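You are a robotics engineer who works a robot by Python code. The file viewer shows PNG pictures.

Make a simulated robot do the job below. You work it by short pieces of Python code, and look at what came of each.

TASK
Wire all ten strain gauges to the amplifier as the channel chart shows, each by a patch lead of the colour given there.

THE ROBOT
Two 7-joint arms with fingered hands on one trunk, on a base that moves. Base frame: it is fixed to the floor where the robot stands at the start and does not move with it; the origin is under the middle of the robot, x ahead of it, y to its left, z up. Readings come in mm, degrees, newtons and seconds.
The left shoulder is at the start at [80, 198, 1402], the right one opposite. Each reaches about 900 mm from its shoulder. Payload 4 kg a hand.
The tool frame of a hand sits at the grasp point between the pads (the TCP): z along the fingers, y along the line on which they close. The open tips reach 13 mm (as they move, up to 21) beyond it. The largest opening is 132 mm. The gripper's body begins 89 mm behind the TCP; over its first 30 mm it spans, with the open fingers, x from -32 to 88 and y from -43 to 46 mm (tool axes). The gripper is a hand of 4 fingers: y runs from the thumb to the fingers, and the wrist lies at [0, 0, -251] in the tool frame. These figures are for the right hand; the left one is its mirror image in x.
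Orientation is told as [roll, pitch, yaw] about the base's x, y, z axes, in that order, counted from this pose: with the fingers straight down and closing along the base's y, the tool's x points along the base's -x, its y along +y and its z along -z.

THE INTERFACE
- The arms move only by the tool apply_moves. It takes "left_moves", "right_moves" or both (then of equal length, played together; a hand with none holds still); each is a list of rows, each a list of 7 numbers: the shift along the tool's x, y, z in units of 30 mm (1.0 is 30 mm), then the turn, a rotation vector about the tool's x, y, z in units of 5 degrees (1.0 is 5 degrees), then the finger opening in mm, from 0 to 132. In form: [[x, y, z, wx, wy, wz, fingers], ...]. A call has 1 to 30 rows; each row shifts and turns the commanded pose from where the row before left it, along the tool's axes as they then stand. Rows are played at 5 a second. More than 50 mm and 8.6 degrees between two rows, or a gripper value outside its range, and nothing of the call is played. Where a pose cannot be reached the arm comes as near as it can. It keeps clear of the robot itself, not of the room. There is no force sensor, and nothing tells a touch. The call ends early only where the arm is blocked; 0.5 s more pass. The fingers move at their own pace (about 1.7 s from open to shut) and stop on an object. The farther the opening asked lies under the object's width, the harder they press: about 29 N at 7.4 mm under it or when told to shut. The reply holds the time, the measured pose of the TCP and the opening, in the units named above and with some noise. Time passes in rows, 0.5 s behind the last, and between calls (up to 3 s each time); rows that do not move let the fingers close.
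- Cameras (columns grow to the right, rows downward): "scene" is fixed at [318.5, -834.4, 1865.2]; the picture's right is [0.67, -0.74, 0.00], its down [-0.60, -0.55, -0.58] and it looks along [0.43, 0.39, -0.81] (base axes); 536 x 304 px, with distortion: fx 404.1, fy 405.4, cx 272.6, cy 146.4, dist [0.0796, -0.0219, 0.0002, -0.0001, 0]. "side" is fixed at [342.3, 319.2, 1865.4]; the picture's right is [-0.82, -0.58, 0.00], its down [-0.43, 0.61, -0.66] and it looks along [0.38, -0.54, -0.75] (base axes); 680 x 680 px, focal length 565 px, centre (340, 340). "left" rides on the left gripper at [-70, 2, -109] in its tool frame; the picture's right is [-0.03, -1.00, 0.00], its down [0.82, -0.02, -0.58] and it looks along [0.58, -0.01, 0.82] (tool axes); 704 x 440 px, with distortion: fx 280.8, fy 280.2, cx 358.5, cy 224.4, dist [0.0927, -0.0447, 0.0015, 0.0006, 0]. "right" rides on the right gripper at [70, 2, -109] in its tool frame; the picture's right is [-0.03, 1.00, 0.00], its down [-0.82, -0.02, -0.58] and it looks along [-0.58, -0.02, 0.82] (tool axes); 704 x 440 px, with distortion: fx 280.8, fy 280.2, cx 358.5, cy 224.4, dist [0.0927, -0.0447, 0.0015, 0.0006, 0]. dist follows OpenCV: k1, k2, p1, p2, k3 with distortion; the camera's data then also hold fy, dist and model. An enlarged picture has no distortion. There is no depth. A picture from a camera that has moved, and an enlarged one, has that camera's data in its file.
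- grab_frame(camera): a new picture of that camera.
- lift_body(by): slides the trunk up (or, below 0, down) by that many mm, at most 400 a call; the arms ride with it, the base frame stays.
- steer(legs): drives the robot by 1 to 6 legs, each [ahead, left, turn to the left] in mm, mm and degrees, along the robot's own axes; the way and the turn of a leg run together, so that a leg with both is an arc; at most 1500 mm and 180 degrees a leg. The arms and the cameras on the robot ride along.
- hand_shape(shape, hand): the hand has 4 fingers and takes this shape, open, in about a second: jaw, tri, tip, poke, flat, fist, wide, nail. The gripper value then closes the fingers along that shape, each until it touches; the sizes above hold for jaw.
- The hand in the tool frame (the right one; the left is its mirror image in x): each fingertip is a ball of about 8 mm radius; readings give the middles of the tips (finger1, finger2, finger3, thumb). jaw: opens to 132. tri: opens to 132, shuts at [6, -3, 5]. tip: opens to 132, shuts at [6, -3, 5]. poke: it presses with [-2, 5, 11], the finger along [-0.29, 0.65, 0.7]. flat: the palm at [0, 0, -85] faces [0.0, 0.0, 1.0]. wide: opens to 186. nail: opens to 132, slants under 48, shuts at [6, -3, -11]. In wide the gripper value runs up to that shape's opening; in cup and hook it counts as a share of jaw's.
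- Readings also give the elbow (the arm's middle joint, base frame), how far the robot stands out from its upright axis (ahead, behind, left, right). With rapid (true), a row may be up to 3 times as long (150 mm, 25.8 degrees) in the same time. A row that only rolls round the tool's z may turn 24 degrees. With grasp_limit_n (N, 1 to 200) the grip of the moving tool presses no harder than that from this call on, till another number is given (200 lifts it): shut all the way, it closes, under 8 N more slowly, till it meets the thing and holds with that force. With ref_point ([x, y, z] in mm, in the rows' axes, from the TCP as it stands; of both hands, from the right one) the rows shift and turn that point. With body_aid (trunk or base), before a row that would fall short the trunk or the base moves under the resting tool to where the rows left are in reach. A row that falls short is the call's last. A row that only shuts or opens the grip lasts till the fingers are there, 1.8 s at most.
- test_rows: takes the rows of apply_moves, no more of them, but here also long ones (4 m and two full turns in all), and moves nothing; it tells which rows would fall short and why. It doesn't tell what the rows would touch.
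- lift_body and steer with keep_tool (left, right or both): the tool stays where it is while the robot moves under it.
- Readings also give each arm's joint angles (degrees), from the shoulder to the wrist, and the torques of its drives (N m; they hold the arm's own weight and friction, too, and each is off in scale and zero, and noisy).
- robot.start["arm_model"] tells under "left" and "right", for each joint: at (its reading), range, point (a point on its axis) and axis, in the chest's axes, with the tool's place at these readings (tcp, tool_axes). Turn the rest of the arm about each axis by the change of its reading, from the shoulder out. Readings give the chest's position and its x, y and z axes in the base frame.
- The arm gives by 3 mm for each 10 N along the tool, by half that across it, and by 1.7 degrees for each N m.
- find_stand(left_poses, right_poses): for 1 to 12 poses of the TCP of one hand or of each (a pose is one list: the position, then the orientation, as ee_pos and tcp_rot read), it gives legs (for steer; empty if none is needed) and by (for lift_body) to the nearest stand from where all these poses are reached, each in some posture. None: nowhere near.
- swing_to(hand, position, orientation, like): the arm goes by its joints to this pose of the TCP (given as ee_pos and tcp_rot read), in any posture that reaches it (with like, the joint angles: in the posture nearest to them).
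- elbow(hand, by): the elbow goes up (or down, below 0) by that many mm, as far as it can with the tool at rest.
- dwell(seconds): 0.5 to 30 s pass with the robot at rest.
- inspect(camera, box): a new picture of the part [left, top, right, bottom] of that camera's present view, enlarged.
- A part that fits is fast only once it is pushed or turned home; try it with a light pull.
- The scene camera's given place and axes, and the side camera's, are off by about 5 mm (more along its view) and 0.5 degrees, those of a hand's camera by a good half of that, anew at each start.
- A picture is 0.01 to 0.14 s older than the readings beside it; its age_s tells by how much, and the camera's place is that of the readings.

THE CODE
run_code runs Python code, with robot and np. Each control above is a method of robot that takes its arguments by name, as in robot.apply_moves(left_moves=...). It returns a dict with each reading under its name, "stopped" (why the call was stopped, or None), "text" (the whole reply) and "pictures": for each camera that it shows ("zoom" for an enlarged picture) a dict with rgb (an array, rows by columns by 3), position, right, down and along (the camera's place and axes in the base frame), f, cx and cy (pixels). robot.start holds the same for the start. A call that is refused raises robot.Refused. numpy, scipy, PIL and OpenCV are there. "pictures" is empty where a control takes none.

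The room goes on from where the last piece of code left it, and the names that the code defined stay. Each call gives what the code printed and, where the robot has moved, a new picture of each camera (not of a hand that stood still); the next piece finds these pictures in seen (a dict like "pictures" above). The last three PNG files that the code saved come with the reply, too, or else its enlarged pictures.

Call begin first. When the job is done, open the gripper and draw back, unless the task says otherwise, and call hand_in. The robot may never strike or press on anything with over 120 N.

Request:
begin()

```text
The code runs in /workdir/runs/start0.
t: 0.0
left_ee_pos: [456.5, -47.2, 1000.0]
left_tcp_rot: [0.0, 0.0, 0.1]
left_gripper_width: 131.6
left_shape: jaw
left_fingertips: [[-18.3, 74.2, 4.9], [18.3, 73.6, 4.2], [17.8, -74.3, 5.5], [-18.2, -74.3, 5.2]]
left_joint angles: [-33.0, 5.7, 39.4, 72.8, 106.6, 163.0, -130.4]
left_joint torques: [0.58, 14.39, 14.86, 5.14, -0.11, -0.08, 0.08]
left_elbow: [216.3, 108.0, 1143.3]
right_ee_pos: [291.1, -443.6, 1046.1]
right_tcp_rot: [0.0, 0.0, -0.1]
right_gripper_width: 131.8
right_shape: jaw
right_fingertips: [[18.4, 73.5, 4.9], [-18.0, 74.5, 5.0], [-18.0, -73.4, 5.2], [18.2, -74.4, 5.1]]
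right_joint angles: [49.7, -42.6, 89.8, 70.1, 108.8, 160.7, -30.9]
right_joint torques: [0.1, 7.22, 10.74, 5.15, 0.01, 0.02, -0.03]
right_elbow: [101.6, -223.4, 1189.6]
trunk travel left (down, up): [-811.0, 29.0]
robot x, y, heading: [-2.3, -0.5, -0.1]
stands out: [552.0, 275.0, 290.0, 527.0]
chest position: [2.2, -1.2, 1401.7]
chest axes: [[1.0, 0.0, -0.0015], [0.0, 1.0, 0.0011], [0.0015, -0.0011, 1.0]]
at 0 s; pictures: scene, right, left, side
```

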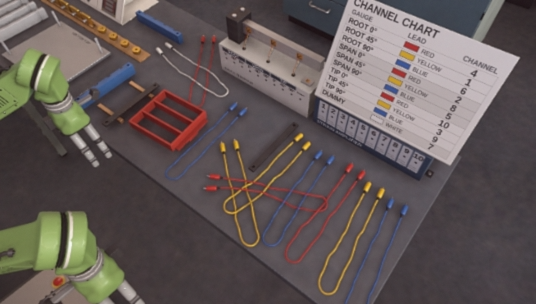

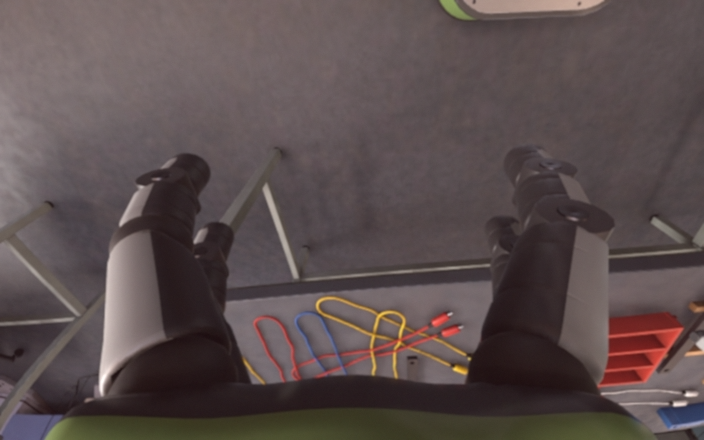

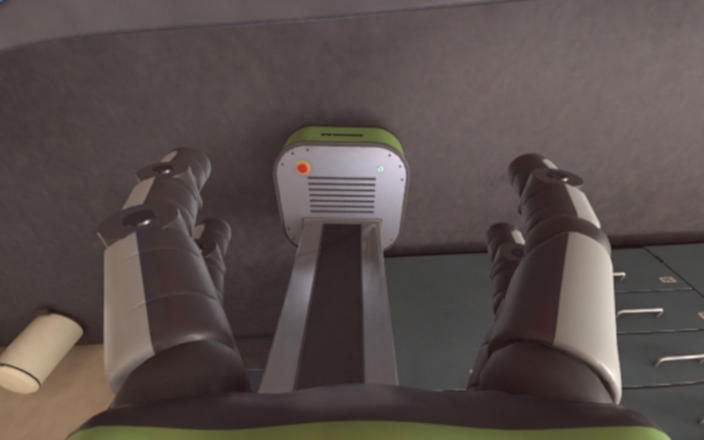

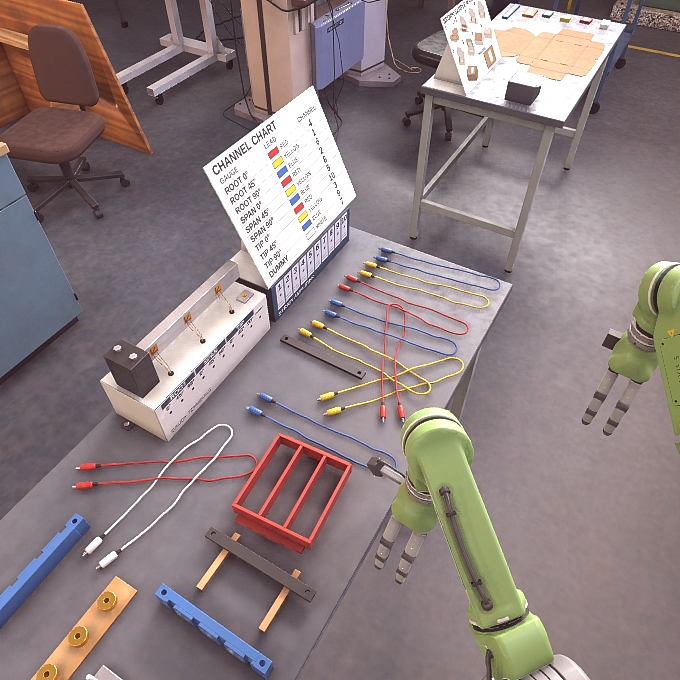

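```python
from PIL import Image
import cv2, json
print({k:(v if k not in('pictures','arm_model','text') else None) for k,v in robot.start.items()})
print(robot.start['arm_model'])
def sv(p,name):
    Image.fromarray(p['rgb']).save(name)
r=robot.inspect(camera='scene',box=[310,0,530,190]); sv(r['pictures']['zoom'],'a.png'); print({k:v for k,v in r['pictures']['zoom'].items() if k!='rgb'}, r['pictures']['zoom']['rgb'].shape)
r=robot.inspect(camera='scene',box=[210,0,330,120]); sv(r['pictures']['zoom'],'b.png')
r=robot.inspect(camera='side',box=[90,250,290,450]); sv(r['pictures']['zoom'],'c.png')
```

```text
{'stopped': None, 'text': None, 't': 0.0, 'left_ee_pos': [456.5, -47.2, 1000.0], 'left_tcp_rot': [0.0, 0.0, 0.1], 'left_gripper_width': 131.6, 'left_shape': 'jaw', 'left_fingertips': [[-18.3, 74.2, 4.9], [18.3, 73.6, 4.2], [17.8, -74.3, 5.5], [-18.2, -74.3, 5.2]], 'left_joint angles': [-33.0, 5.7, 39.4, 72.8, 106.6, 163.0, -130.4], 'left_joint torques': [0.58, 14.39, 14.86, 5.14, -0.11, -0.08, 0.08], 'left_elbow': [216.3, 108.0, 1143.3], 'right_ee_pos': [291.1, -443.6, 1046.1], 'right_tcp_rot': [0.0, 0.0, -0.1], 'right_gripper_width': 131.8, 'right_shape': 'jaw', 'right_fingertips': [[18.4, 73.5, 4.9], [-18.0, 74.5, 5.0], [-18.0, -73.4, 5.2], [18.2, -74.4, 5.1]], 'right_joint angles': [49.7, -42.6, 89.8, 70.1, 108.8, 160.7, -30.9], 'right_joint torques': [0.1, 7.22, 10.74, 5.15, 0.01, 0.02, -0.03], 'right_elbow': [101.6, -223.4, 1189.6], 'trunk travel left (down, up)': [-811.0, 29.0], 'robot x, y, heading': [-2.3, -0.5, -0.1], 'stands out': [552.0, 275.0, 290.0, 527.0], 'chest position': [2.2, -1.2, 1401.7], 'chest axes': [[1.0, 0.0, -0.0015], [0.0, 1.0, 0.0011], [0.0015, -0.0011, 1.0]], 'pictures': None, 'arm_model': None}
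{'left': {'at': [-33.01, 5.65, 39.42, 72.83, 106.6, 163.05, -130.39], 'range': [[-107.0, 107.0], [-66.0, 124.0], [-26.0, 95.0], [2.0, 147.0], [-164.0, 164.0], [-164.0, 164.0], [-172.0, 172.0]], 'point': [[77.7, 199.2, 100.1], [77.9, 199.1, 0.0], [92.0, 189.9, -167.1], [213.2, 111.1, -259.9], [299.7, 55.0, -245.8], [453.3, -44.8, -148.4], [453.5, -44.9, -218.4]], 'axis': [[-0.0015, 0.0011, 1.0], [-0.5448, -0.8386, 0.0001], [-0.5448, -0.8386, 0.0001], [-0.5448, -0.8386, 0.0001], [-0.7404, 0.4809, -0.4697], [-0.5623, 0.6603, 0.4977], [-0.0024, 0.0017, 1.0]], 'slides': [False, False, False, False, False, False, False], 'tcp': [453.9, -45.3, -399.7], 'tool_axes': [[-1.0, -0.0001, -0.0024], [-0.0001, 1.0, -0.0017], [0.0024, -0.0017, -1.0]]}, 'right': {'at': [49.68, -42.64, 89.78, 70.14, 108.81, 160.7, -30.89], 'range': [[-107.0, 107.0], [-66.0, 124.0], [-26.0, 95.0], [2.0, 147.0], [-164.0, 164.0], [-164.0, 164.0], [-172.0, 172.0]], 'point': [[77.7, -195.9, 100.5], [77.9, -196.0, 0.5], [4.5, -109.4, -123.3], [100.1, -222.0, -210.8], [166.9, -300.8, -197.9], [286.1, -441.3, -102.5], [286.3, -441.4, -172.5]], 'axis': [[0.0015, -0.0011, -1.0], [-0.7625, -0.647, -0.0004], [-0.7625, -0.647, -0.0004], [-0.7625, -0.647, -0.0004], [0.5744, -0.6772, 0.4598], [0.7443, -0.4453, -0.4978], [0.0024, -0.0013, -1.0]], 'slides': [False, False, False, False, False, False, False], 'tcp': [286.7, -441.6, -353.9], 'tool_axes': [[-1.0, 0.0, -0.0024], [0.0, 1.0, -0.0013], [0.0024, -0.0013, -1.0]]}}
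{'position': array([ 318.5, -834.4, 1865.2]), 'right': array([ 0.6746, -0.7382,  0.    ]), 'down': array([-0.5993, -0.5476, -0.584 ]), 'along': array([ 0.4311,  0.3939, -0.8118]), 'f': 659.0, 'cx': 89.4, 'cy': 235.5, 'age_s': 0.129} (306, 536, 3)
at 0 s; pictures: a.png, b.png, c.png
```

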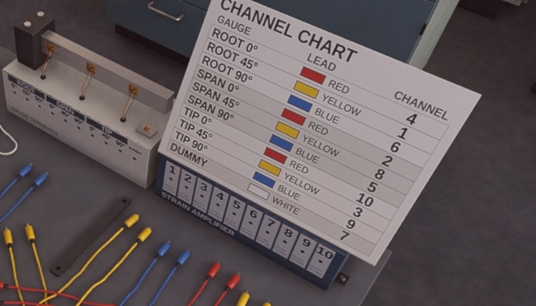

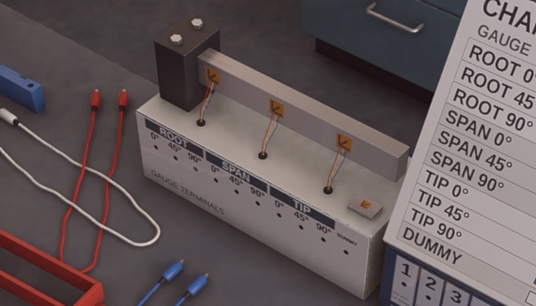

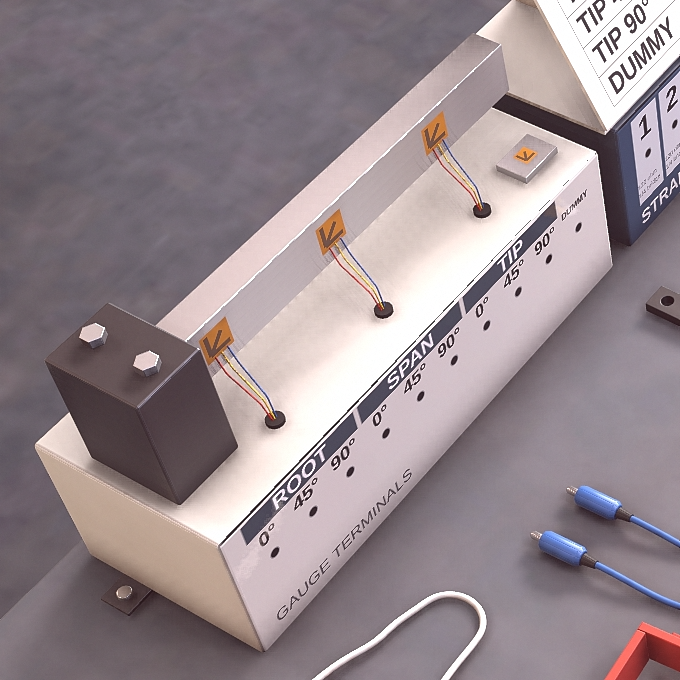

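```python
Z={}
def zoom(cam,box,name):
    r=robot.inspect(camera=cam,box=box); p=r['pictures']['zoom']; sv(p,name+'.png'); Z[name]=p; return p
zoom('side',[240,190,380,330],'a')
zoom('side',[240,230,520,510],'b')
zoom('side',[50,380,290,620],'c')
```

```text
at 0 s; pictures: a.png, b.png, c.png
```

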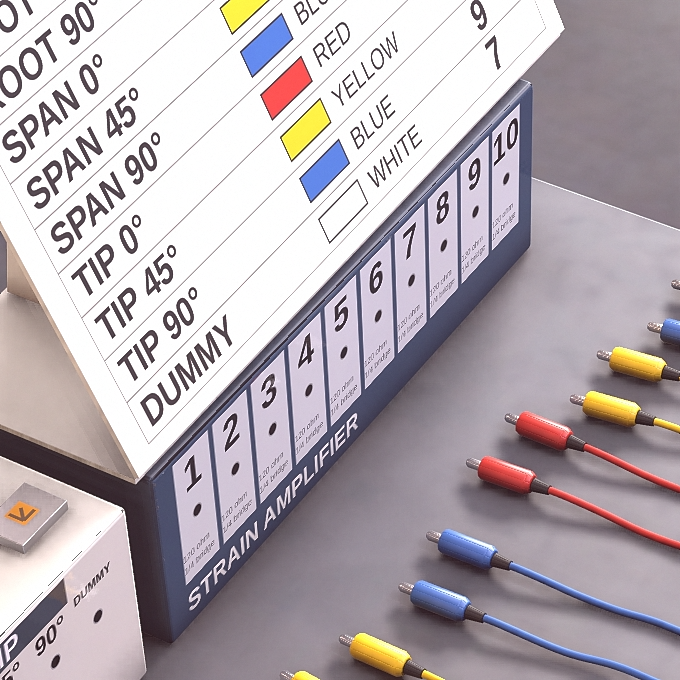

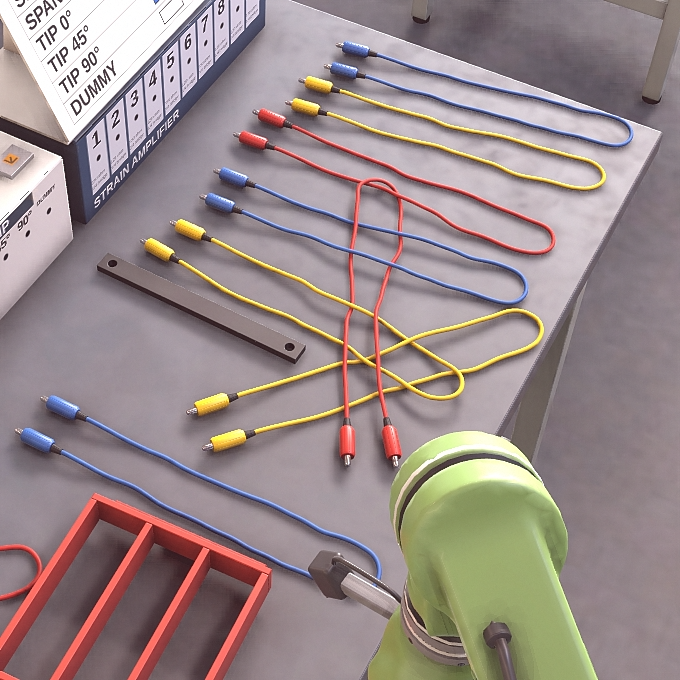

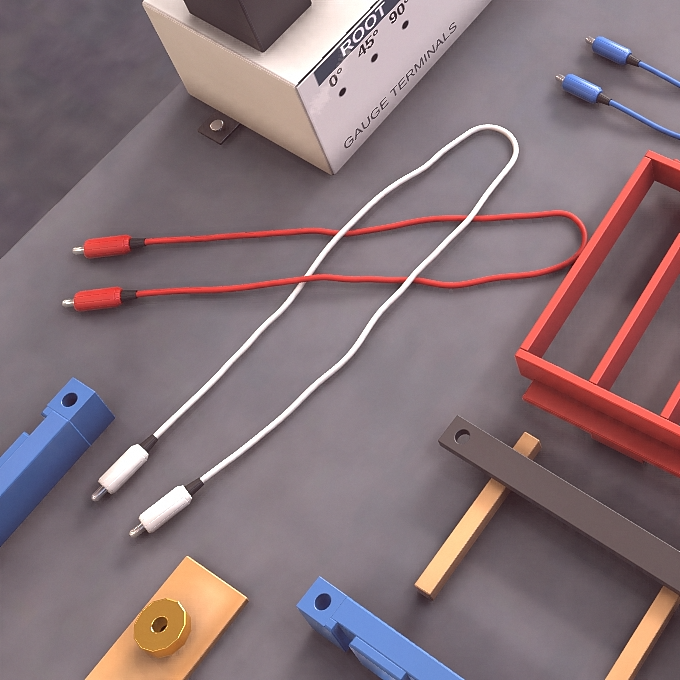

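```python
Zs={}
Zs['amp_side']=Z['a']; Zs['leads_side']=Z['b']; Zs['left_side']=Z['c']
Zs['box_side']=zoom('side',[90,250,290,450],'tmp')
Zs['amp_scene']=zoom('scene',[305,90,445,180],'a')
Zs['box_scene']=zoom('scene',[210,35,320,115],'b')
Zs['leads_scene']=zoom('scene',[190,110,430,300],'c')
for n in 'abc':
    im=Image.open(n+'.png'); im.resize((im.width*2,im.height*2),Image.LANCZOS).save(n+'.png')
```

```text
at 0 s; pictures: a.png, b.png, c.png
```

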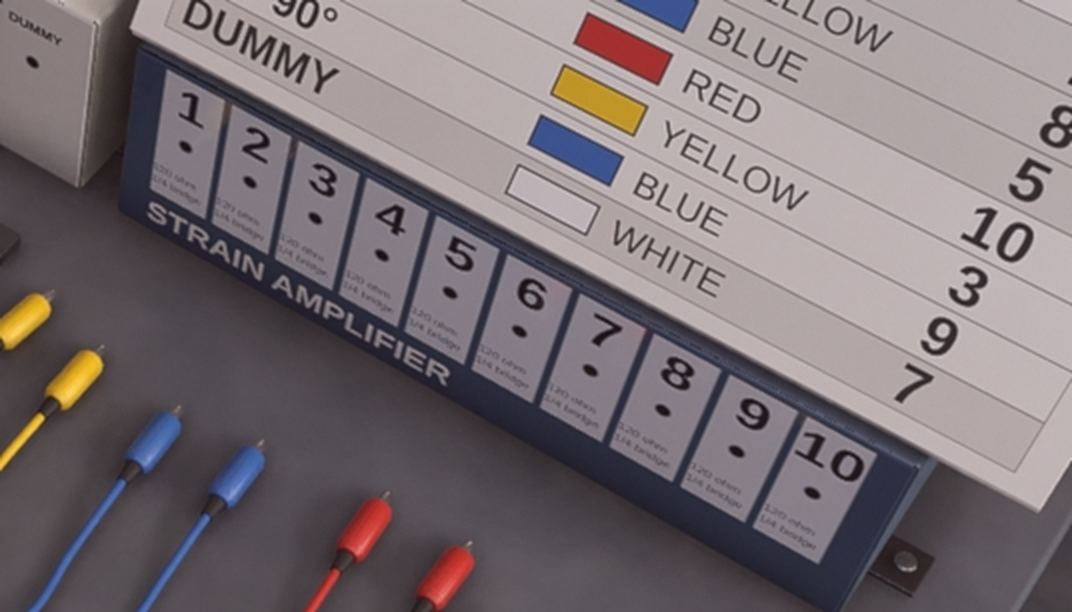

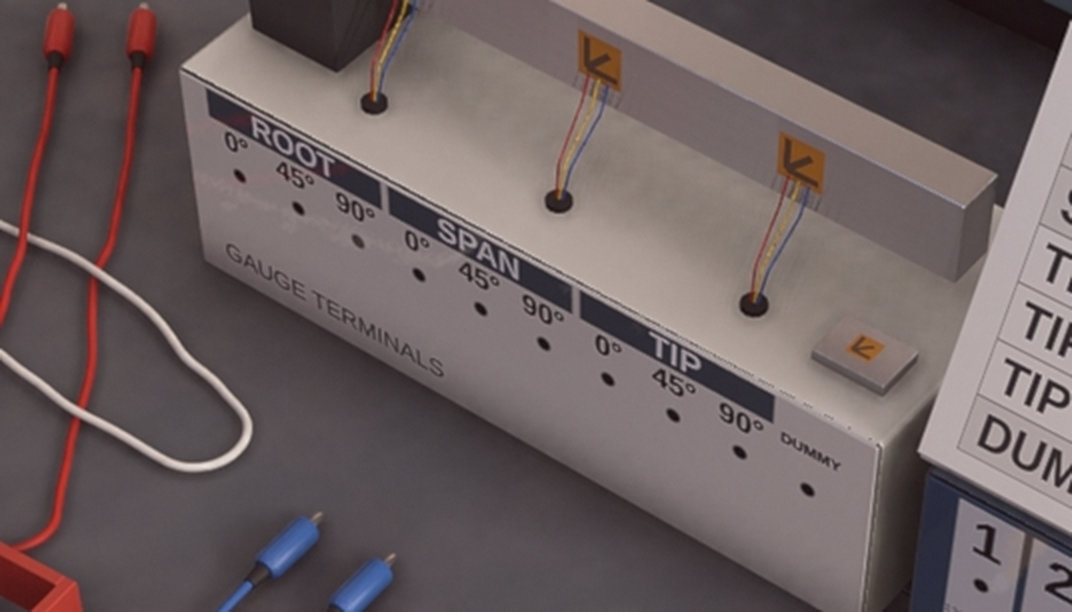

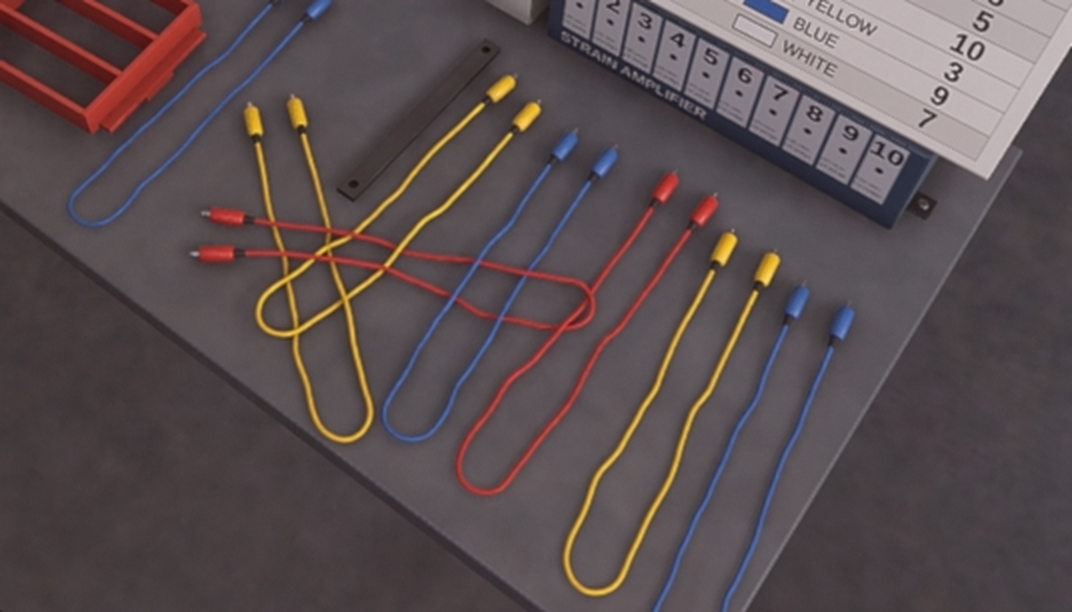

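```python
np.set_printoptions(precision=1,suppress=True,linewidth=150)
def ray(p,u,v):
    if 'dist' in p and p['dist'] is not None and np.any(np.array(p['dist'])!=0):
        K=np.array([[p['f'],0,p['cx']],[0,p.get('fy',p['f']),p['cy']],[0,0,1.]])
        x,y=cv2.undistortPoints(np.array([[[u,v]]],float),K,np.array(p['dist'],float))[0,0]
    else:
        x=(u-p['cx'])/p['f']; y=(v-p['cy'])/p.get('fy',p['f'])
    d=np.array(p['right'])*x+np.array(p['down'])*y+np.array(p['along'])
    return np.array(p['position'],float), d/np.linalg.norm(d)
def proj(p,X):
    X=np.atleast_2d(np.array(X,float))-np.array(p['position'])
    c=np.stack([X@p['right'],X@p['down'],X@p['along']],1)
    K=np.array([[p['f'],0,p['cx']],[0,p.get('fy',p['f']),p['cy']],[0,0,1.]])
    d=np.array(p['dist'],float) if p.get('dist') is not None else np.zeros(5)
    return cv2.projectPoints(c,np.zeros(3),np.zeros(3),K,d)[0][:,0,:]
def tri(rays):
    A=np.zeros((3,3));b=np.zeros(3)
    for o,d in rays:
        M=np.eye(3)-np.outer(d,d);A+=M;b+=M@o
    X=np.linalg.solve(A,b)
    return X,[float(np.linalg.norm(np.cross(X-o,d))) for o,d in rays]
def onz(p,u,v,z):
    o,d=ray(p,u,v); return o+d*(z-o[2])/d[2]
amp_side=[(197,509),(235,468),(272,429),(309,390),(344,353),(378,316),(411,280),(444,246),(475,212),(506,179)]
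amp_scene=[(186,146),(250,182),(316,218),(382,255),(450,293),(520,331),(591,370),(663,410),(737,451),(812,493)]
box_side=[(275,552),(313,511),(350,472),(386,433),(421,396),(454,360),(487,325),(518,291),(549,259),(578,227)]
box_scene=[(240,176),(298,208),(358,241),(419,274),(481,309),(544,343),(608,379),(673,415),(740,452),(808,489)]
AMP=[];BOX=[]
for a,b in zip(amp_side,amp_scene):
    X,e=tri([ray(Zs['amp_side'],*a),ray(Zs['amp_scene'],b[0]/2,b[1]/2)]);AMP.append(X);print(X,np.array(e))
for a,b in zip(box_side,box_scene):
    X,e=tri([ray(Zs['box_side'],*a),ray(Zs['box_scene'],b[0]/2,b[1]/2)]);BOX.append(X);print(X,np.array(e))
AMP=np.array(AMP);BOX=np.array(BOX)
pl=[((160,250),(501,88)),((190,230),(527,115)),((220,204),(565,147)),((234,177),(606,162)),((252,141),(667,186)),((272,118),(706,210)),((305,106),(726,247)),((318,85),(768,268)),((345,71),(798,301)),((356,49),(843,323)),((212,403),(296,111)),((228,440),(253,120)),((347,440),(227,215)),((391,440),(216,254))]
for a,b in pl:
    X,e=tri([ray(Zs['leads_side'],*a),ray(Zs['leads_scene'],b[0]/2,b[1]/2)]);print(X,np.array(e))
print('bar',tri([ray(Zs['leads_side'],112,264),ray(Zs['leads_scene'],486/2,49/2)]),tri([ray(Zs['leads_side'],289,347),ray(Zs['leads_scene'],353/2,184/2)]))
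print(seen.keys() if 'seen' in globals() else None)
print({k:v for k,v in robot.start['pictures']['right'].items() if k!='rgb'})
```

```text
[1022.2 -401.   921.9] [2. 2.]
[1025.1 -434.9  921.8] [2.2 2.2]
[1028.4 -468.8  921.4] [2. 2.]
[1030.7 -502.8  922. ] [2. 2.]
[1033.7 -536.6  921.7] [2. 2.]
[1036.9 -570.7  921.8] [2. 2.]
[1039.9 -604.6  922. ] [2.1 2.1]
[1042.5 -638.4  922. ] [1.9 1.9]
[1045.7 -672.3  921.9] [2.1 2.1]
[1048.4 -706.1  922.1] [2.2 2.2]
[988.7 -11.6 920.6] [1.7 1.7]
[991.5 -45.4 921. ] [1.8 1.8]
[994.6 -79.2 920.6] [1.6 1.6]
[ 997.5 -113.4  921.2] [1.6 1.6]
[1000.3 -147.5  921. ] [1.7 1.7]
[1003.5 -181.2  921.3] [1.7 1.7]
[1006.1 -215.4  921.5] [1.8 1.8]
[1009.1 -249.2  921.7] [2. 2.]
[1012.  -283.2  921.4] [1.7 1.7]
[1015.2 -317.   921.5] [1.8 1.8]
[ 935.1 -381.7  859. ] [1.2 1.2]
[ 927.  -420.5  859.3] [1.1 1.1]
[ 924.4 -468.9  857.1] [1.5 1.5]
[ 935.  -507.9  858.9] [1. 1.]
[ 951.8 -564.5  857.8] [0.7 0.7]
[ 954.  -605.7  859. ] [0.8 0.8]
[ 934.1 -640.9  860.4] [1.3 1.3]
[ 942.2 -679.6  859. ] [1.3 1.3]
[ 930.9 -716.7  859.8] [0.5 0.5]
[ 940.2 -756.1  859.6] [1.5 1.5]
[ 782.1 -258.7  862.5] [1. 1.]
[ 748.1 -235.5  860.8] [0.8 0.8]
[ 661.1 -294.8  862.2] [1.6 1.6]
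[ 628.5 -316.9  862.2] [2.6 2.6]
bar (array([ 962.2, -339.8,  858.8]), [1.5315451428704168, 1.5315451428704598]) (array([ 761.6, -353.4,  859.5]), [1.7654210390133709, 1.765421039013337])
dict_keys(['scene', 'right', 'left', 'side'])
{'position': array([ 221.1, -441.7, 1154.5]), 'right': array([0., 1., 0.]), 'down': array([ 0.8, -0. ,  0.6]), 'along': array([ 0.6, -0. , -0.8]), 'f': 280.8, 'cx': 358.5, 'cy': 224.4, 'fy': 280.2, 'dist': array([ 0.1, -0. ,  0. ,  0. ,  0. ]), 'model': 'radial', 'age_s': 0.113}
at 0 s; pictures: none, as the robot has not moved
```

```python
S0=robot.start['pictures']
for uv in [(512,284),(356,228),(300,672),(0,520),(100,425)]: print(uv,onz(S0['side'],*uv,852))
for uv in [(352,470),(310,548),(232,505),(280,437)]: print('rack',uv,onz(S0['side'],*uv,880))
for sh in ['tri','tip','nail']:
    r=robot.hand_shape(shape=sh,hand='left')
    print(sh,r['left_gripper_width'],r['left_fingertips'])
    for w in [40,14]:
        r=robot.apply_moves(left_moves=[[0,0,0,0,0,0,w]])
        print(w,r['left_gripper_width'],r['left_fingertips'],r['t'])
    a=zoom('side',[350,480,460,590],'tmp')['rgb']; b=robot.grab_frame(camera='left')['pictures']['left']['rgb']; c=zoom('scene',[40,90,150,180],'tmp')['rgb']
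    W=np.zeros((746,704+680,3),np.uint8); W[:680,:680]=a; W[:440,680:]=b; W[440:,680:680+536]=c
    Image.fromarray(W).save(sh+'.png')
```

```text
(512, 284) [ 603.2 -837.5  852. ]
(356, 228) [1072.6 -799.3  852. ]
(300, 672) [508.7 192.4 852. ]
(0, 520) [1120.8  317.9  852. ]
(100, 425) [1136.8   72.9  852. ]
rack (352, 470) [ 632.8 -133.9  880. ]
rack (310, 548) [607.3  34.4 880. ]
rack (232, 505) [774.   53.5 880. ]
rack (280, 437) [ 793.8 -111.2  880. ]
tri 131.6 [[-18.3, 74.2, 4.9], [18.3, 73.6, 4.2], [17.8, -74.3, 5.5], [-18.2, -74.3, 5.2]]
40 39.4 [[-17.8, 27.0, 4.9], [18.1, 26.9, 4.6], [17.9, -26.8, 5.0], [-17.7, -28.0, 4.9]] 3.8
14 14.6 [[-18.2, 10.2, 2.5], [17.9, 10.8, 2.9], [17.5, -10.5, 3.1], [-18.0, -11.9, 3.5]] 4.9
tip 122.6 [[-17.7, 72.7, 6.0], [17.3, 71.9, 5.6], [16.8, -73.0, 5.8], [-17.9, -71.8, 5.9]]
40 37.1 [[-16.5, 22.6, 4.2], [18.2, 23.2, 4.0], [17.7, -23.5, 3.5], [-18.1, -26.3, 4.2]] 8.2
14 12.0 [[-18.5, 7.1, 2.0], [17.6, 8.1, 3.4], [18.5, -8.5, 3.4], [-17.5, -10.0, 3.4]] 9.4
nail 122.8 [[-17.4, 73.4, 6.3], [18.7, 72.9, 6.0], [17.7, -72.6, 6.2], [-18.6, -73.4, 5.8]]
40 33.1 [[-17.6, 17.5, -15.0], [18.7, 18.5, -15.2], [17.5, -18.2, -14.4], [-18.7, -25.3, -11.3]] 12.9
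14 14.2 [[-17.8, 15.2, -11.0], [17.9, 14.9, -10.9], [17.2, -15.1, -11.0], [-17.7, -14.4, -10.7]] 14.6
at 15 s; pictures: scene, left, side, tip.png, tmp.png, nail.png
```

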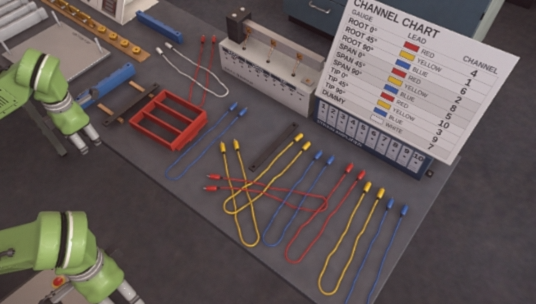

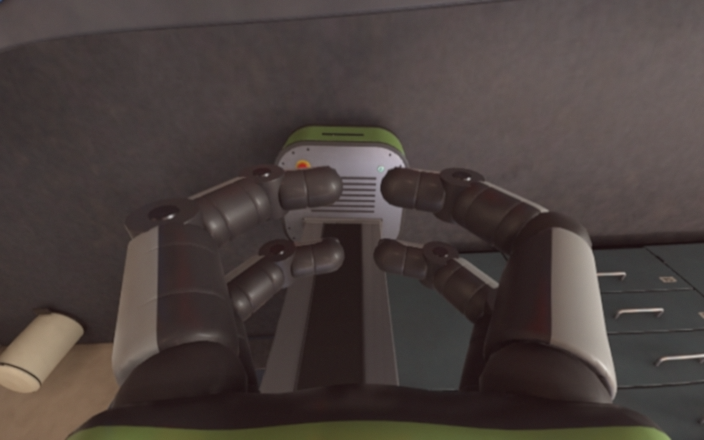

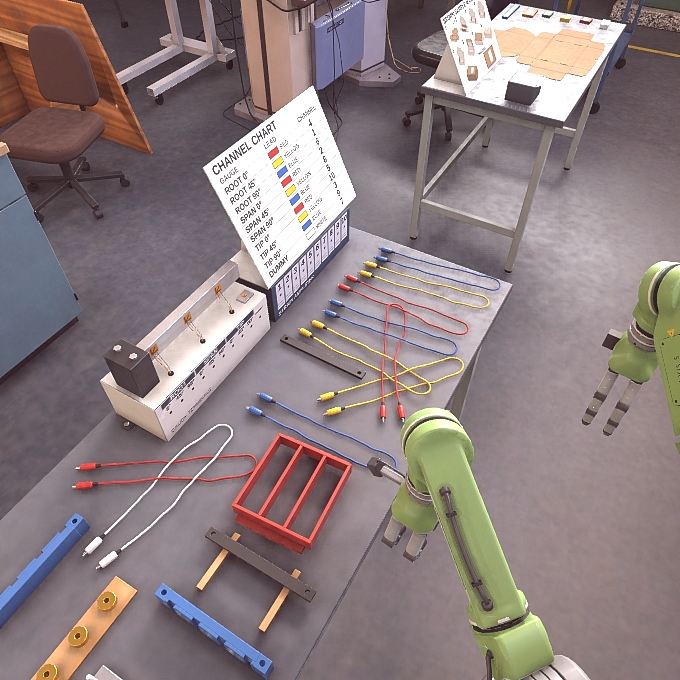

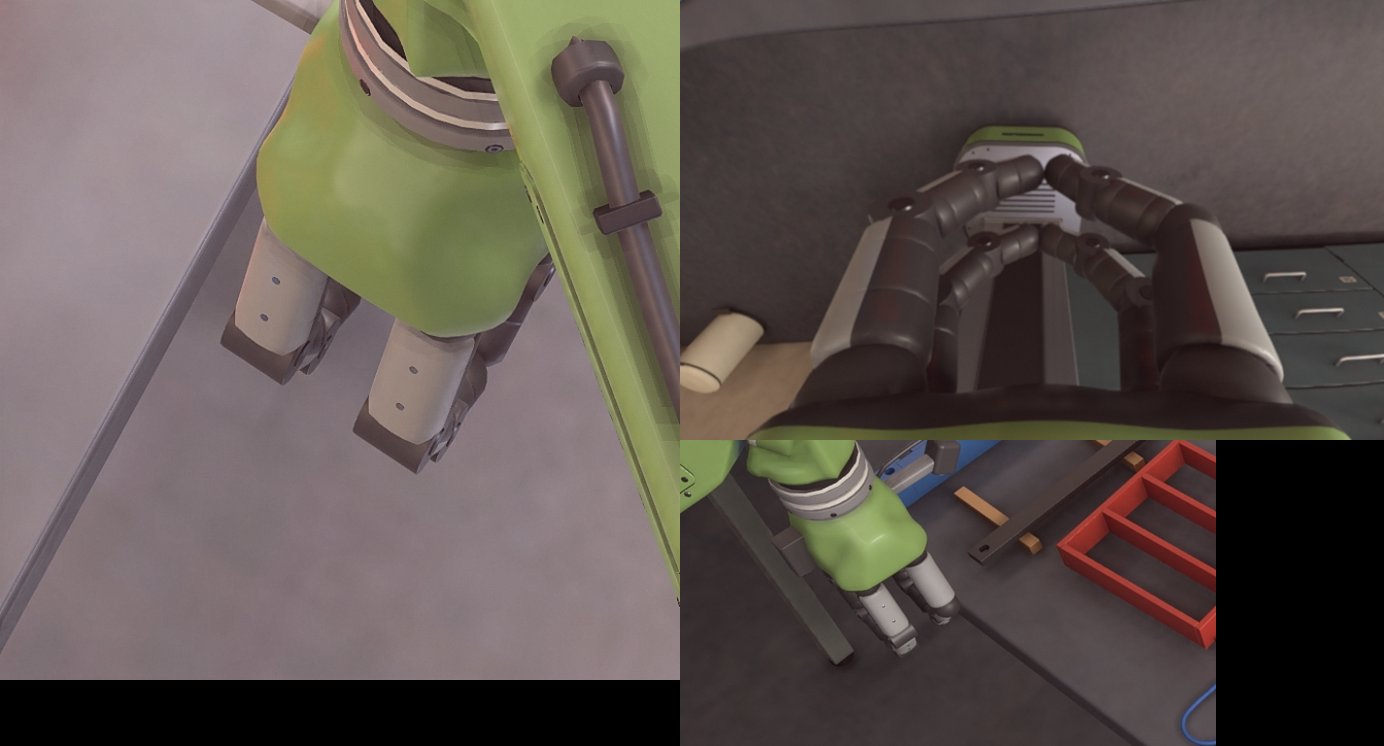

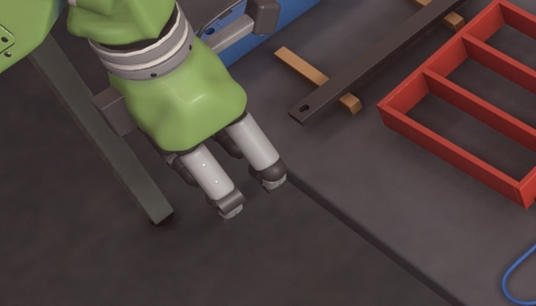

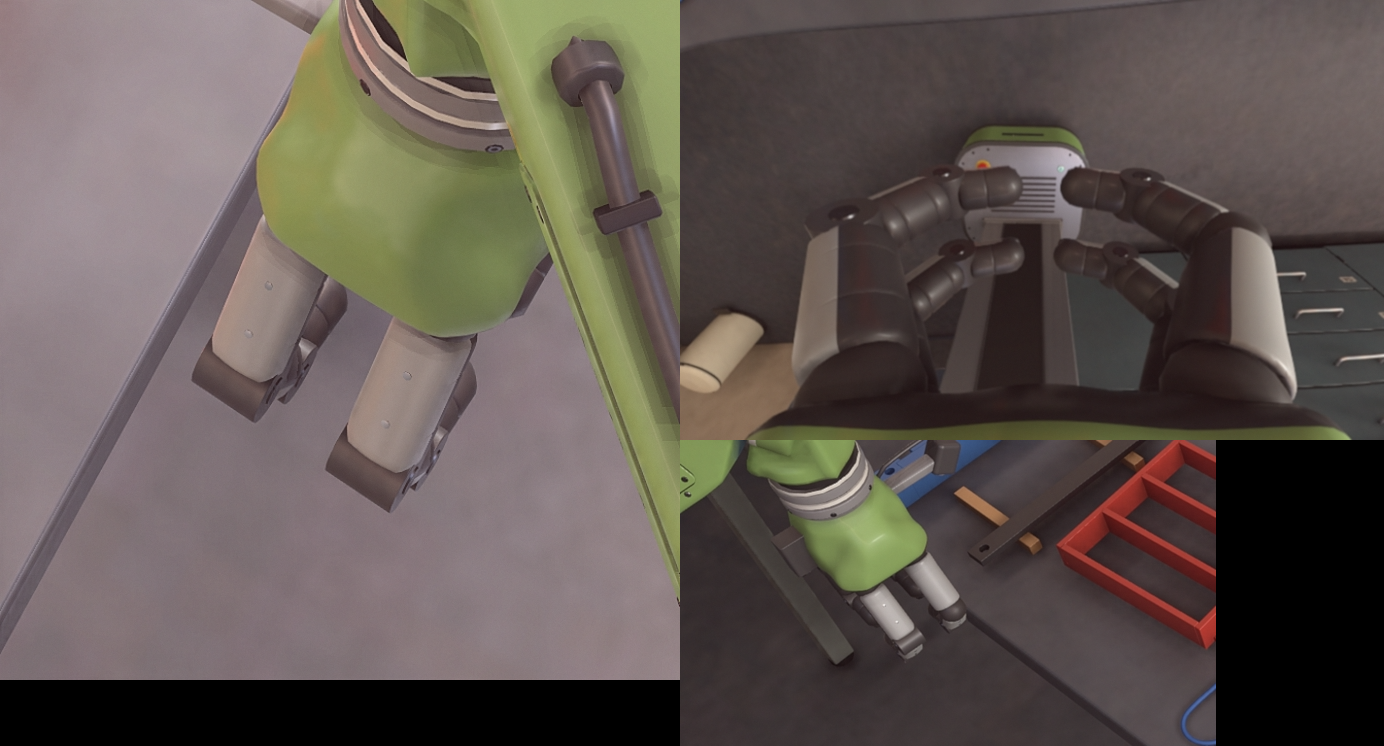

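```python
r=robot.hand_shape(shape='jaw',hand='left')
ims=[]
for w in [40,14,0]:
    r=robot.apply_moves(left_moves=[[0,0,0,0,0,0,w]]*3)
    print(w,r['left_gripper_width'],r['left_fingertips'],r['t'])
    ims.append(r['pictures']['left']['rgb'][100:400,150:560])
Image.fromarray(np.hstack(ims)).resize((1230,300)).save('a.png')
def zoom(cam,box,name=None):
    r=robot.inspect(camera=cam,box=[float(b) for b in box]); p=r['pictures']['zoom']
    if name: sv(p,name+'.png'); Z[name]=p
    return p
p=zoom('side',[305,370,425,440],'b'); print(p['f'])
p=zoom('side',[60,450,140,580],'c'); print(p['f'])
print(r['text'])
```

```text
40 40.5 [[-17.3, 27.0, 5.0], [17.7, 28.0, 5.0], [18.1, -28.0, 5.3], [-17.6, -27.9, 5.4]] 18.2
Traceback (most recent call last):
  File "code6", line 7, in <module>
    ims.append(r['pictures']['left']['rgb'][100:400,150:560])
               ~~~~~~~~~~~~~^^^^^^^^
KeyError: 'left'
at 18 s; pictures: scene, left, side
```

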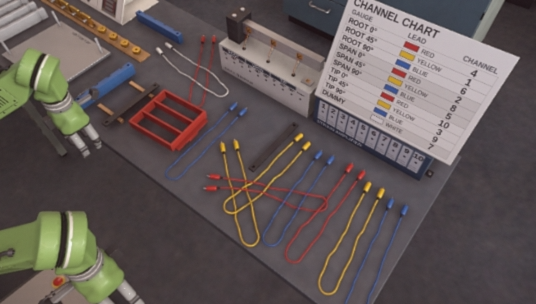

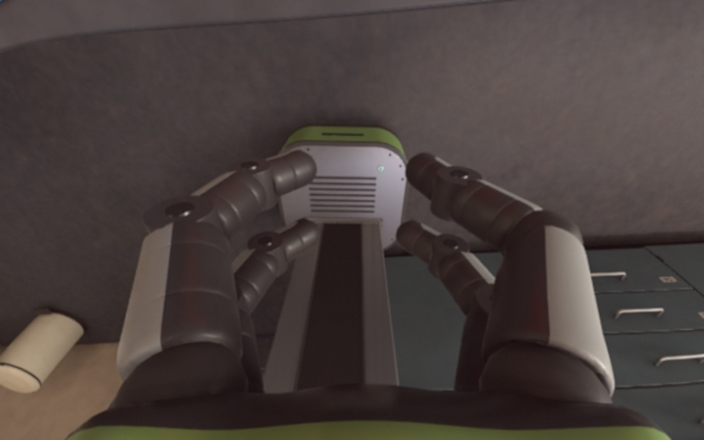

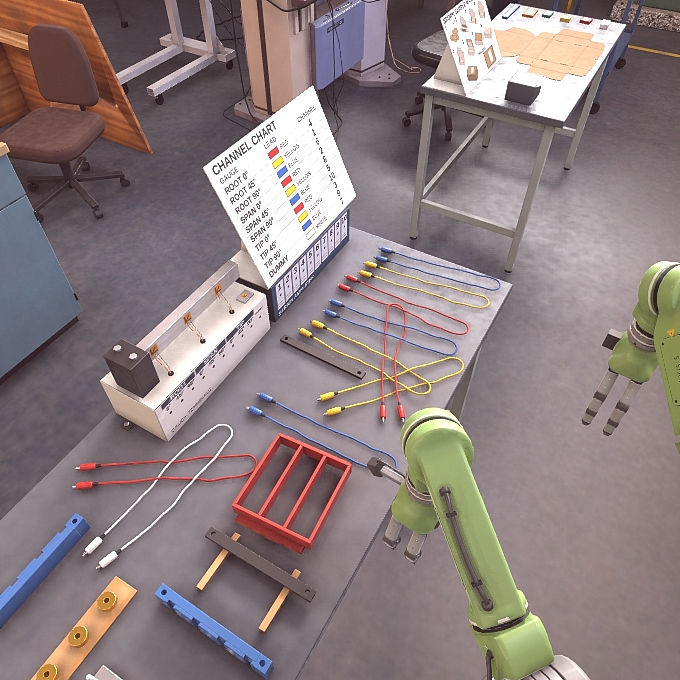

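```python
def grab(cam): return robot.grab_frame(camera=cam)['pictures'][cam]
def zoom(cam,box,name=None):
    r=robot.inspect(camera=cam,box=[float(b) for b in box]); p=r['pictures']['zoom']
    if name: sv(p,name+'.png'); Z[name]=p
    return p
r=robot.apply_moves(left_moves=[[0,0,0,0,0,0,14]]*5)
print(r['text'])
pa=zoom('left',[130,100,560,370],'a')
print({k:v for k,v in pa.items() if k!='rgb'})
p=zoom('side',[305,370,425,440],'b'); print(p['f'])
p=zoom('side',[60,450,140,580],'c'); print(p['f'])
```

```text
t: 20.2
left_ee_pos: [456.6, -46.0, 1001.2]
left_tcp_rot: [0.1, 0.1, 0.1]
left_gripper_width: 14.7
left_shape: jaw
left_fingertips: [[-17.3, 14.8, 5.5], [17.9, 15.5, 5.2], [17.5, -15.4, 4.8], [-17.5, -15.3, 4.6]]
left_joint angles: [-33.0, 5.3, 40.1, 72.6, 106.3, 163.4, -130.7]
left_joint torques: [0.55, 14.1, 14.98, 5.01, -0.11, -0.11, 0.03]
left_elbow: [213.9, 109.3, 1140.5]
right_ee_pos: [290.9, -443.2, 1046.2]
right_tcp_rot: [0.0, 0.1, -0.1]
right_gripper_width: 131.8
right_shape: jaw
right_fingertips: [[18.4, 73.5, 4.9], [-18.0, 74.5, 5.0], [-18.0, -73.4, 5.2], [18.2, -74.4, 5.1]]
right_joint angles: [49.7, -42.8, 90.0, 70.0, 108.7, 160.8, -31.0]
right_joint torques: [0.16, 7.16, 10.79, 5.29, -0.01, 0.02, -0.05]
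right_elbow: [101.6, -223.4, 1189.6]
left joints allow a turn about the tool's z of: [70.0, -300.0]
trunk travel left (down, up): [-811.0, 29.0]
robot x, y, heading: [-2.3, -0.5, -0.1]
stands out: [551.0, 275.0, 290.0, 526.0]
chest position: [2.2, -1.2, 1401.7]
chest axes: [[1.0, 0.0, -0.0015], [0.0, 1.0, 0.0011], [0.0015, -0.0011, 1.0]]
{'position': array([ 525.5,  -45.6, 1108.7]), 'right': array([ 0., -1., -0.]), 'down': array([-0.8, -0. ,  0.6]), 'along': array([-0.6, -0. , -0.8]), 'f': 467.1, 'cx': 373.0, 'cy': 204.4, 'age_s': 0.124}
3200.5
2954.3
at 20 s; pictures: scene, left, side, a.png, b.png, c.png
```

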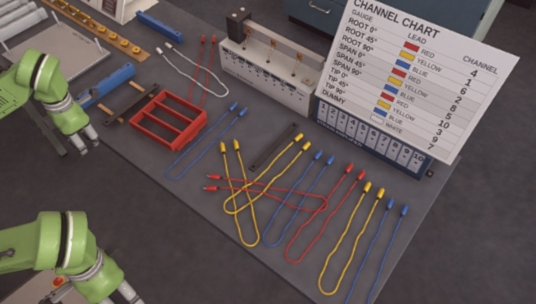

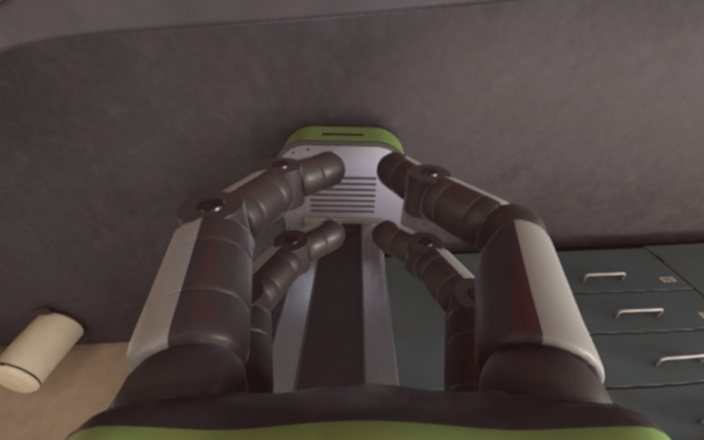

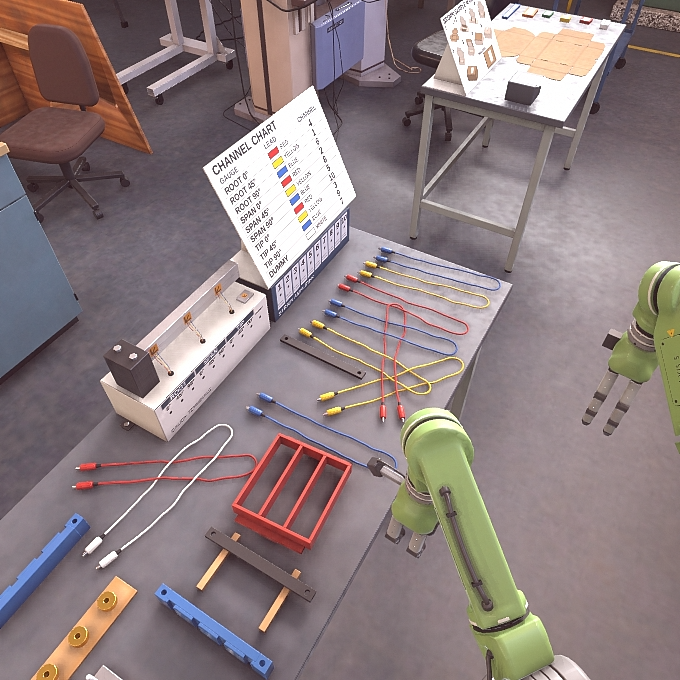

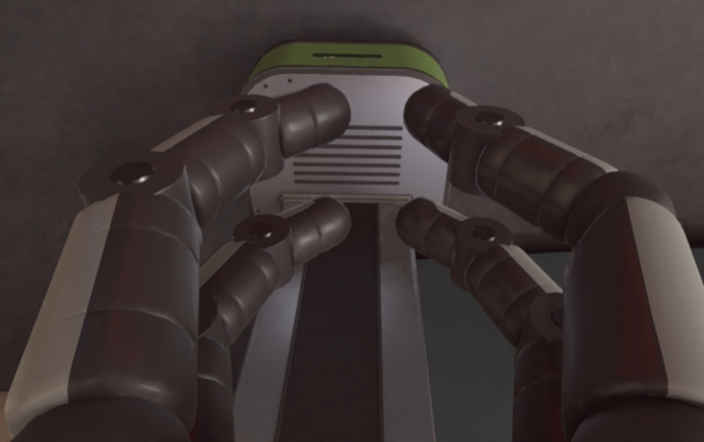

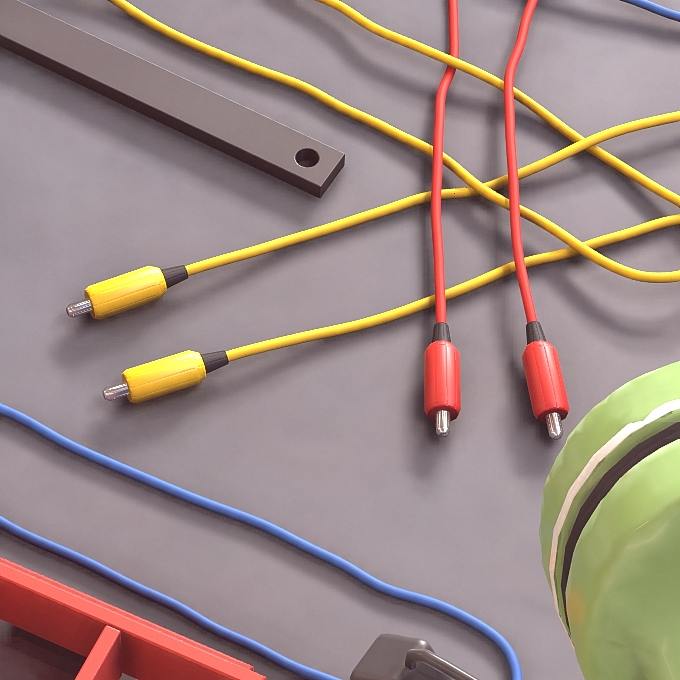

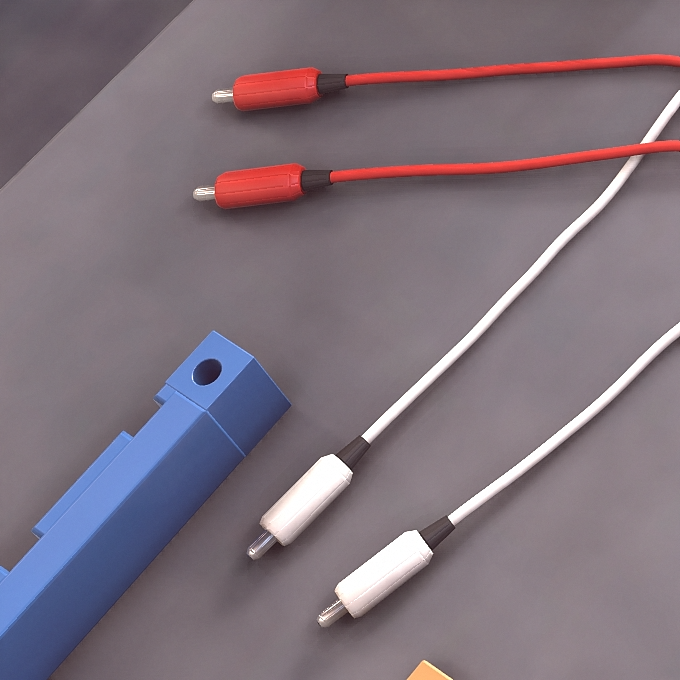

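```python
from scipy.spatial.transform import Rotation as Rot
R0=np.diag([-1.,1.,-1.])
def Rof(rpy): return Rot.from_euler('xyz',rpy,degrees=True).as_matrix()@R0
def rpyof(R): return Rot.from_matrix(R@R0.T).as_euler('xyz',degrees=True)
def pose(r,h): return np.array(r[h+'_ee_pos'],float),Rof(r[h+'_tcp_rot'])
P,R=pose(r,'left')
def tray(p,u,v,P,R):
    o,d=ray(p,u,v); return R.T@(o-P),R.T@d
def pairtri(a,b):
    o1,d1=tray(pa,*a,P,R);o2,d2=tray(pa,*b,P,R)
    return tri([(o1,d1),(o2-np.array([36,0,0]),d2)])
print(tray(pa,373,204,P,R))
print('DIP +y',pairtri((244,104),(264,231)))
print('DIP -y',pairtri((490,118),(484,233)))
print('tip +y',pairtri((321,112),(326,221)))
print('tip -y',pairtri((433,114),(420,222)))
o,d=tray(pa,133,173,P,R)
for x in(-27,-29,-31): print(o+d*(x-o[0])/d[0])
```

```text
(array([ -68.7,    0.5, -107.6]), array([ 0.6, -0. ,  0.8]))
DIP +y (array([-26.5,  27.7, -10.2]), [0.2047925693011301, 0.20479256930113102])
DIP -y (array([-20.5, -31.7,  -1.7]), [2.0934083834022954, 2.0934083834022923])
tip +y (array([-17.3,  12.7,   6.6]), [0.029623888619805798, 0.02962388861980606])
tip -y (array([-17.3, -16.5,   6.9]), [0.25288656208242793, 0.25288656208243226])
[-27.   39.5 -40.8]
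[-29.   37.6 -44. ]
[-31.   35.8 -47.2]
at 20 s; pictures: none, as the robot has not moved
```

```python
ims=[]
for sh in ['flat','poke']:
    r=robot.hand_shape(shape=sh,hand='left'); print(sh,r['left_gripper_width'],r['left_fingertips'])
    for w in [40,14,0]:
        r=robot.apply_moves(left_moves=[[0,0,0,0,0,0,w]]*5)
        print(w,r['left_gripper_width'],r['left_fingertips'],r['t'])
        ims.append(grab('left')['rgb'][100:400,100:600])
Image.fromarray(np.vstack([np.hstack(ims[:3]),np.hstack(ims[3:])])).save('a.png')
r=robot.hand_shape(shape='jaw',hand='left')
def fs(**k):
    try:
        r=robot.find_stand(**k); return r['text']
    except Exception as e: return repr(e)
def ps(X,yaw): return [float(X[0]-35),float(X[1]-3),float(X[2]+5),0,0,yaw]
print(fs(right_poses=[ps(AMP[0],5),ps(AMP[9],5),[920,-756,865,0,0,5]]))
print(fs(right_poses=[ps(BOX[0],5),ps(AMP[3],5),[920,-500,865,0,0,5]]))
print(fs(right_poses=[ps(BOX[0],5),ps(AMP[9],5),[920,-500,865,0,0,5]]))
print(fs(right_poses=[ps(AMP[0],5),ps(AMP[9],5)],left_poses=[ps(BOX[0],185),ps(BOX[9],185)]))
```

```text
flat 0.0 [[-17.9, 30.9, 16.0], [18.0, 10.5, 13.8], [18.2, -9.1, 14.2], [-18.8, 21.5, 2.6]]
40 0.0 [[-17.6, 32.9, 16.0], [18.6, 8.8, 13.5], [18.0, -8.4, 14.1], [-17.9, 23.5, 3.1]] 27.1
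14 0.0 [[-17.6, 32.9, 16.0], [18.6, 8.8, 13.5], [18.0, -8.4, 14.1], [-17.9, 23.5, 3.1]] 33.1
0 0.0 [[-17.6, 32.9, 16.0], [18.6, 8.8, 13.5], [18.0, -8.4, 14.1], [-17.9, 23.5, 3.1]] 34.3
poke 0.0 [[-18.0, 9.3, -31.5], [16.8, 10.4, -30.6], [18.6, -9.0, -30.4], [-1.6, 3.2, 5.0]]
40 0.0 [[-17.6, 10.8, -33.5], [18.1, 11.0, -32.5], [17.8, -10.8, -33.4], [0.7, 0.1, 5.0]] 41.2
14 0.0 [[-17.6, 10.8, -33.5], [18.1, 11.0, -32.5], [17.8, -10.8, -33.4], [0.7, 0.1, 5.0]] 47.2
0 0.0 [[-17.6, 10.8, -33.5], [18.1, 11.0, -32.5], [17.8, -10.8, -33.4], [0.7, 0.1, 5.0]] 48.4
legs: [[525.0, -225.0, 0.0]]
by: -100.0
legs: [[450.0, -75.0, 0.0]]
by: -200.0
legs: [[525.0, -150.0, 0.0]]
by: -200.0
legs: [[525.0, -225.0, 0.0]]
by: -100.0
at 49 s; pictures: scene, left, side, a.png
```

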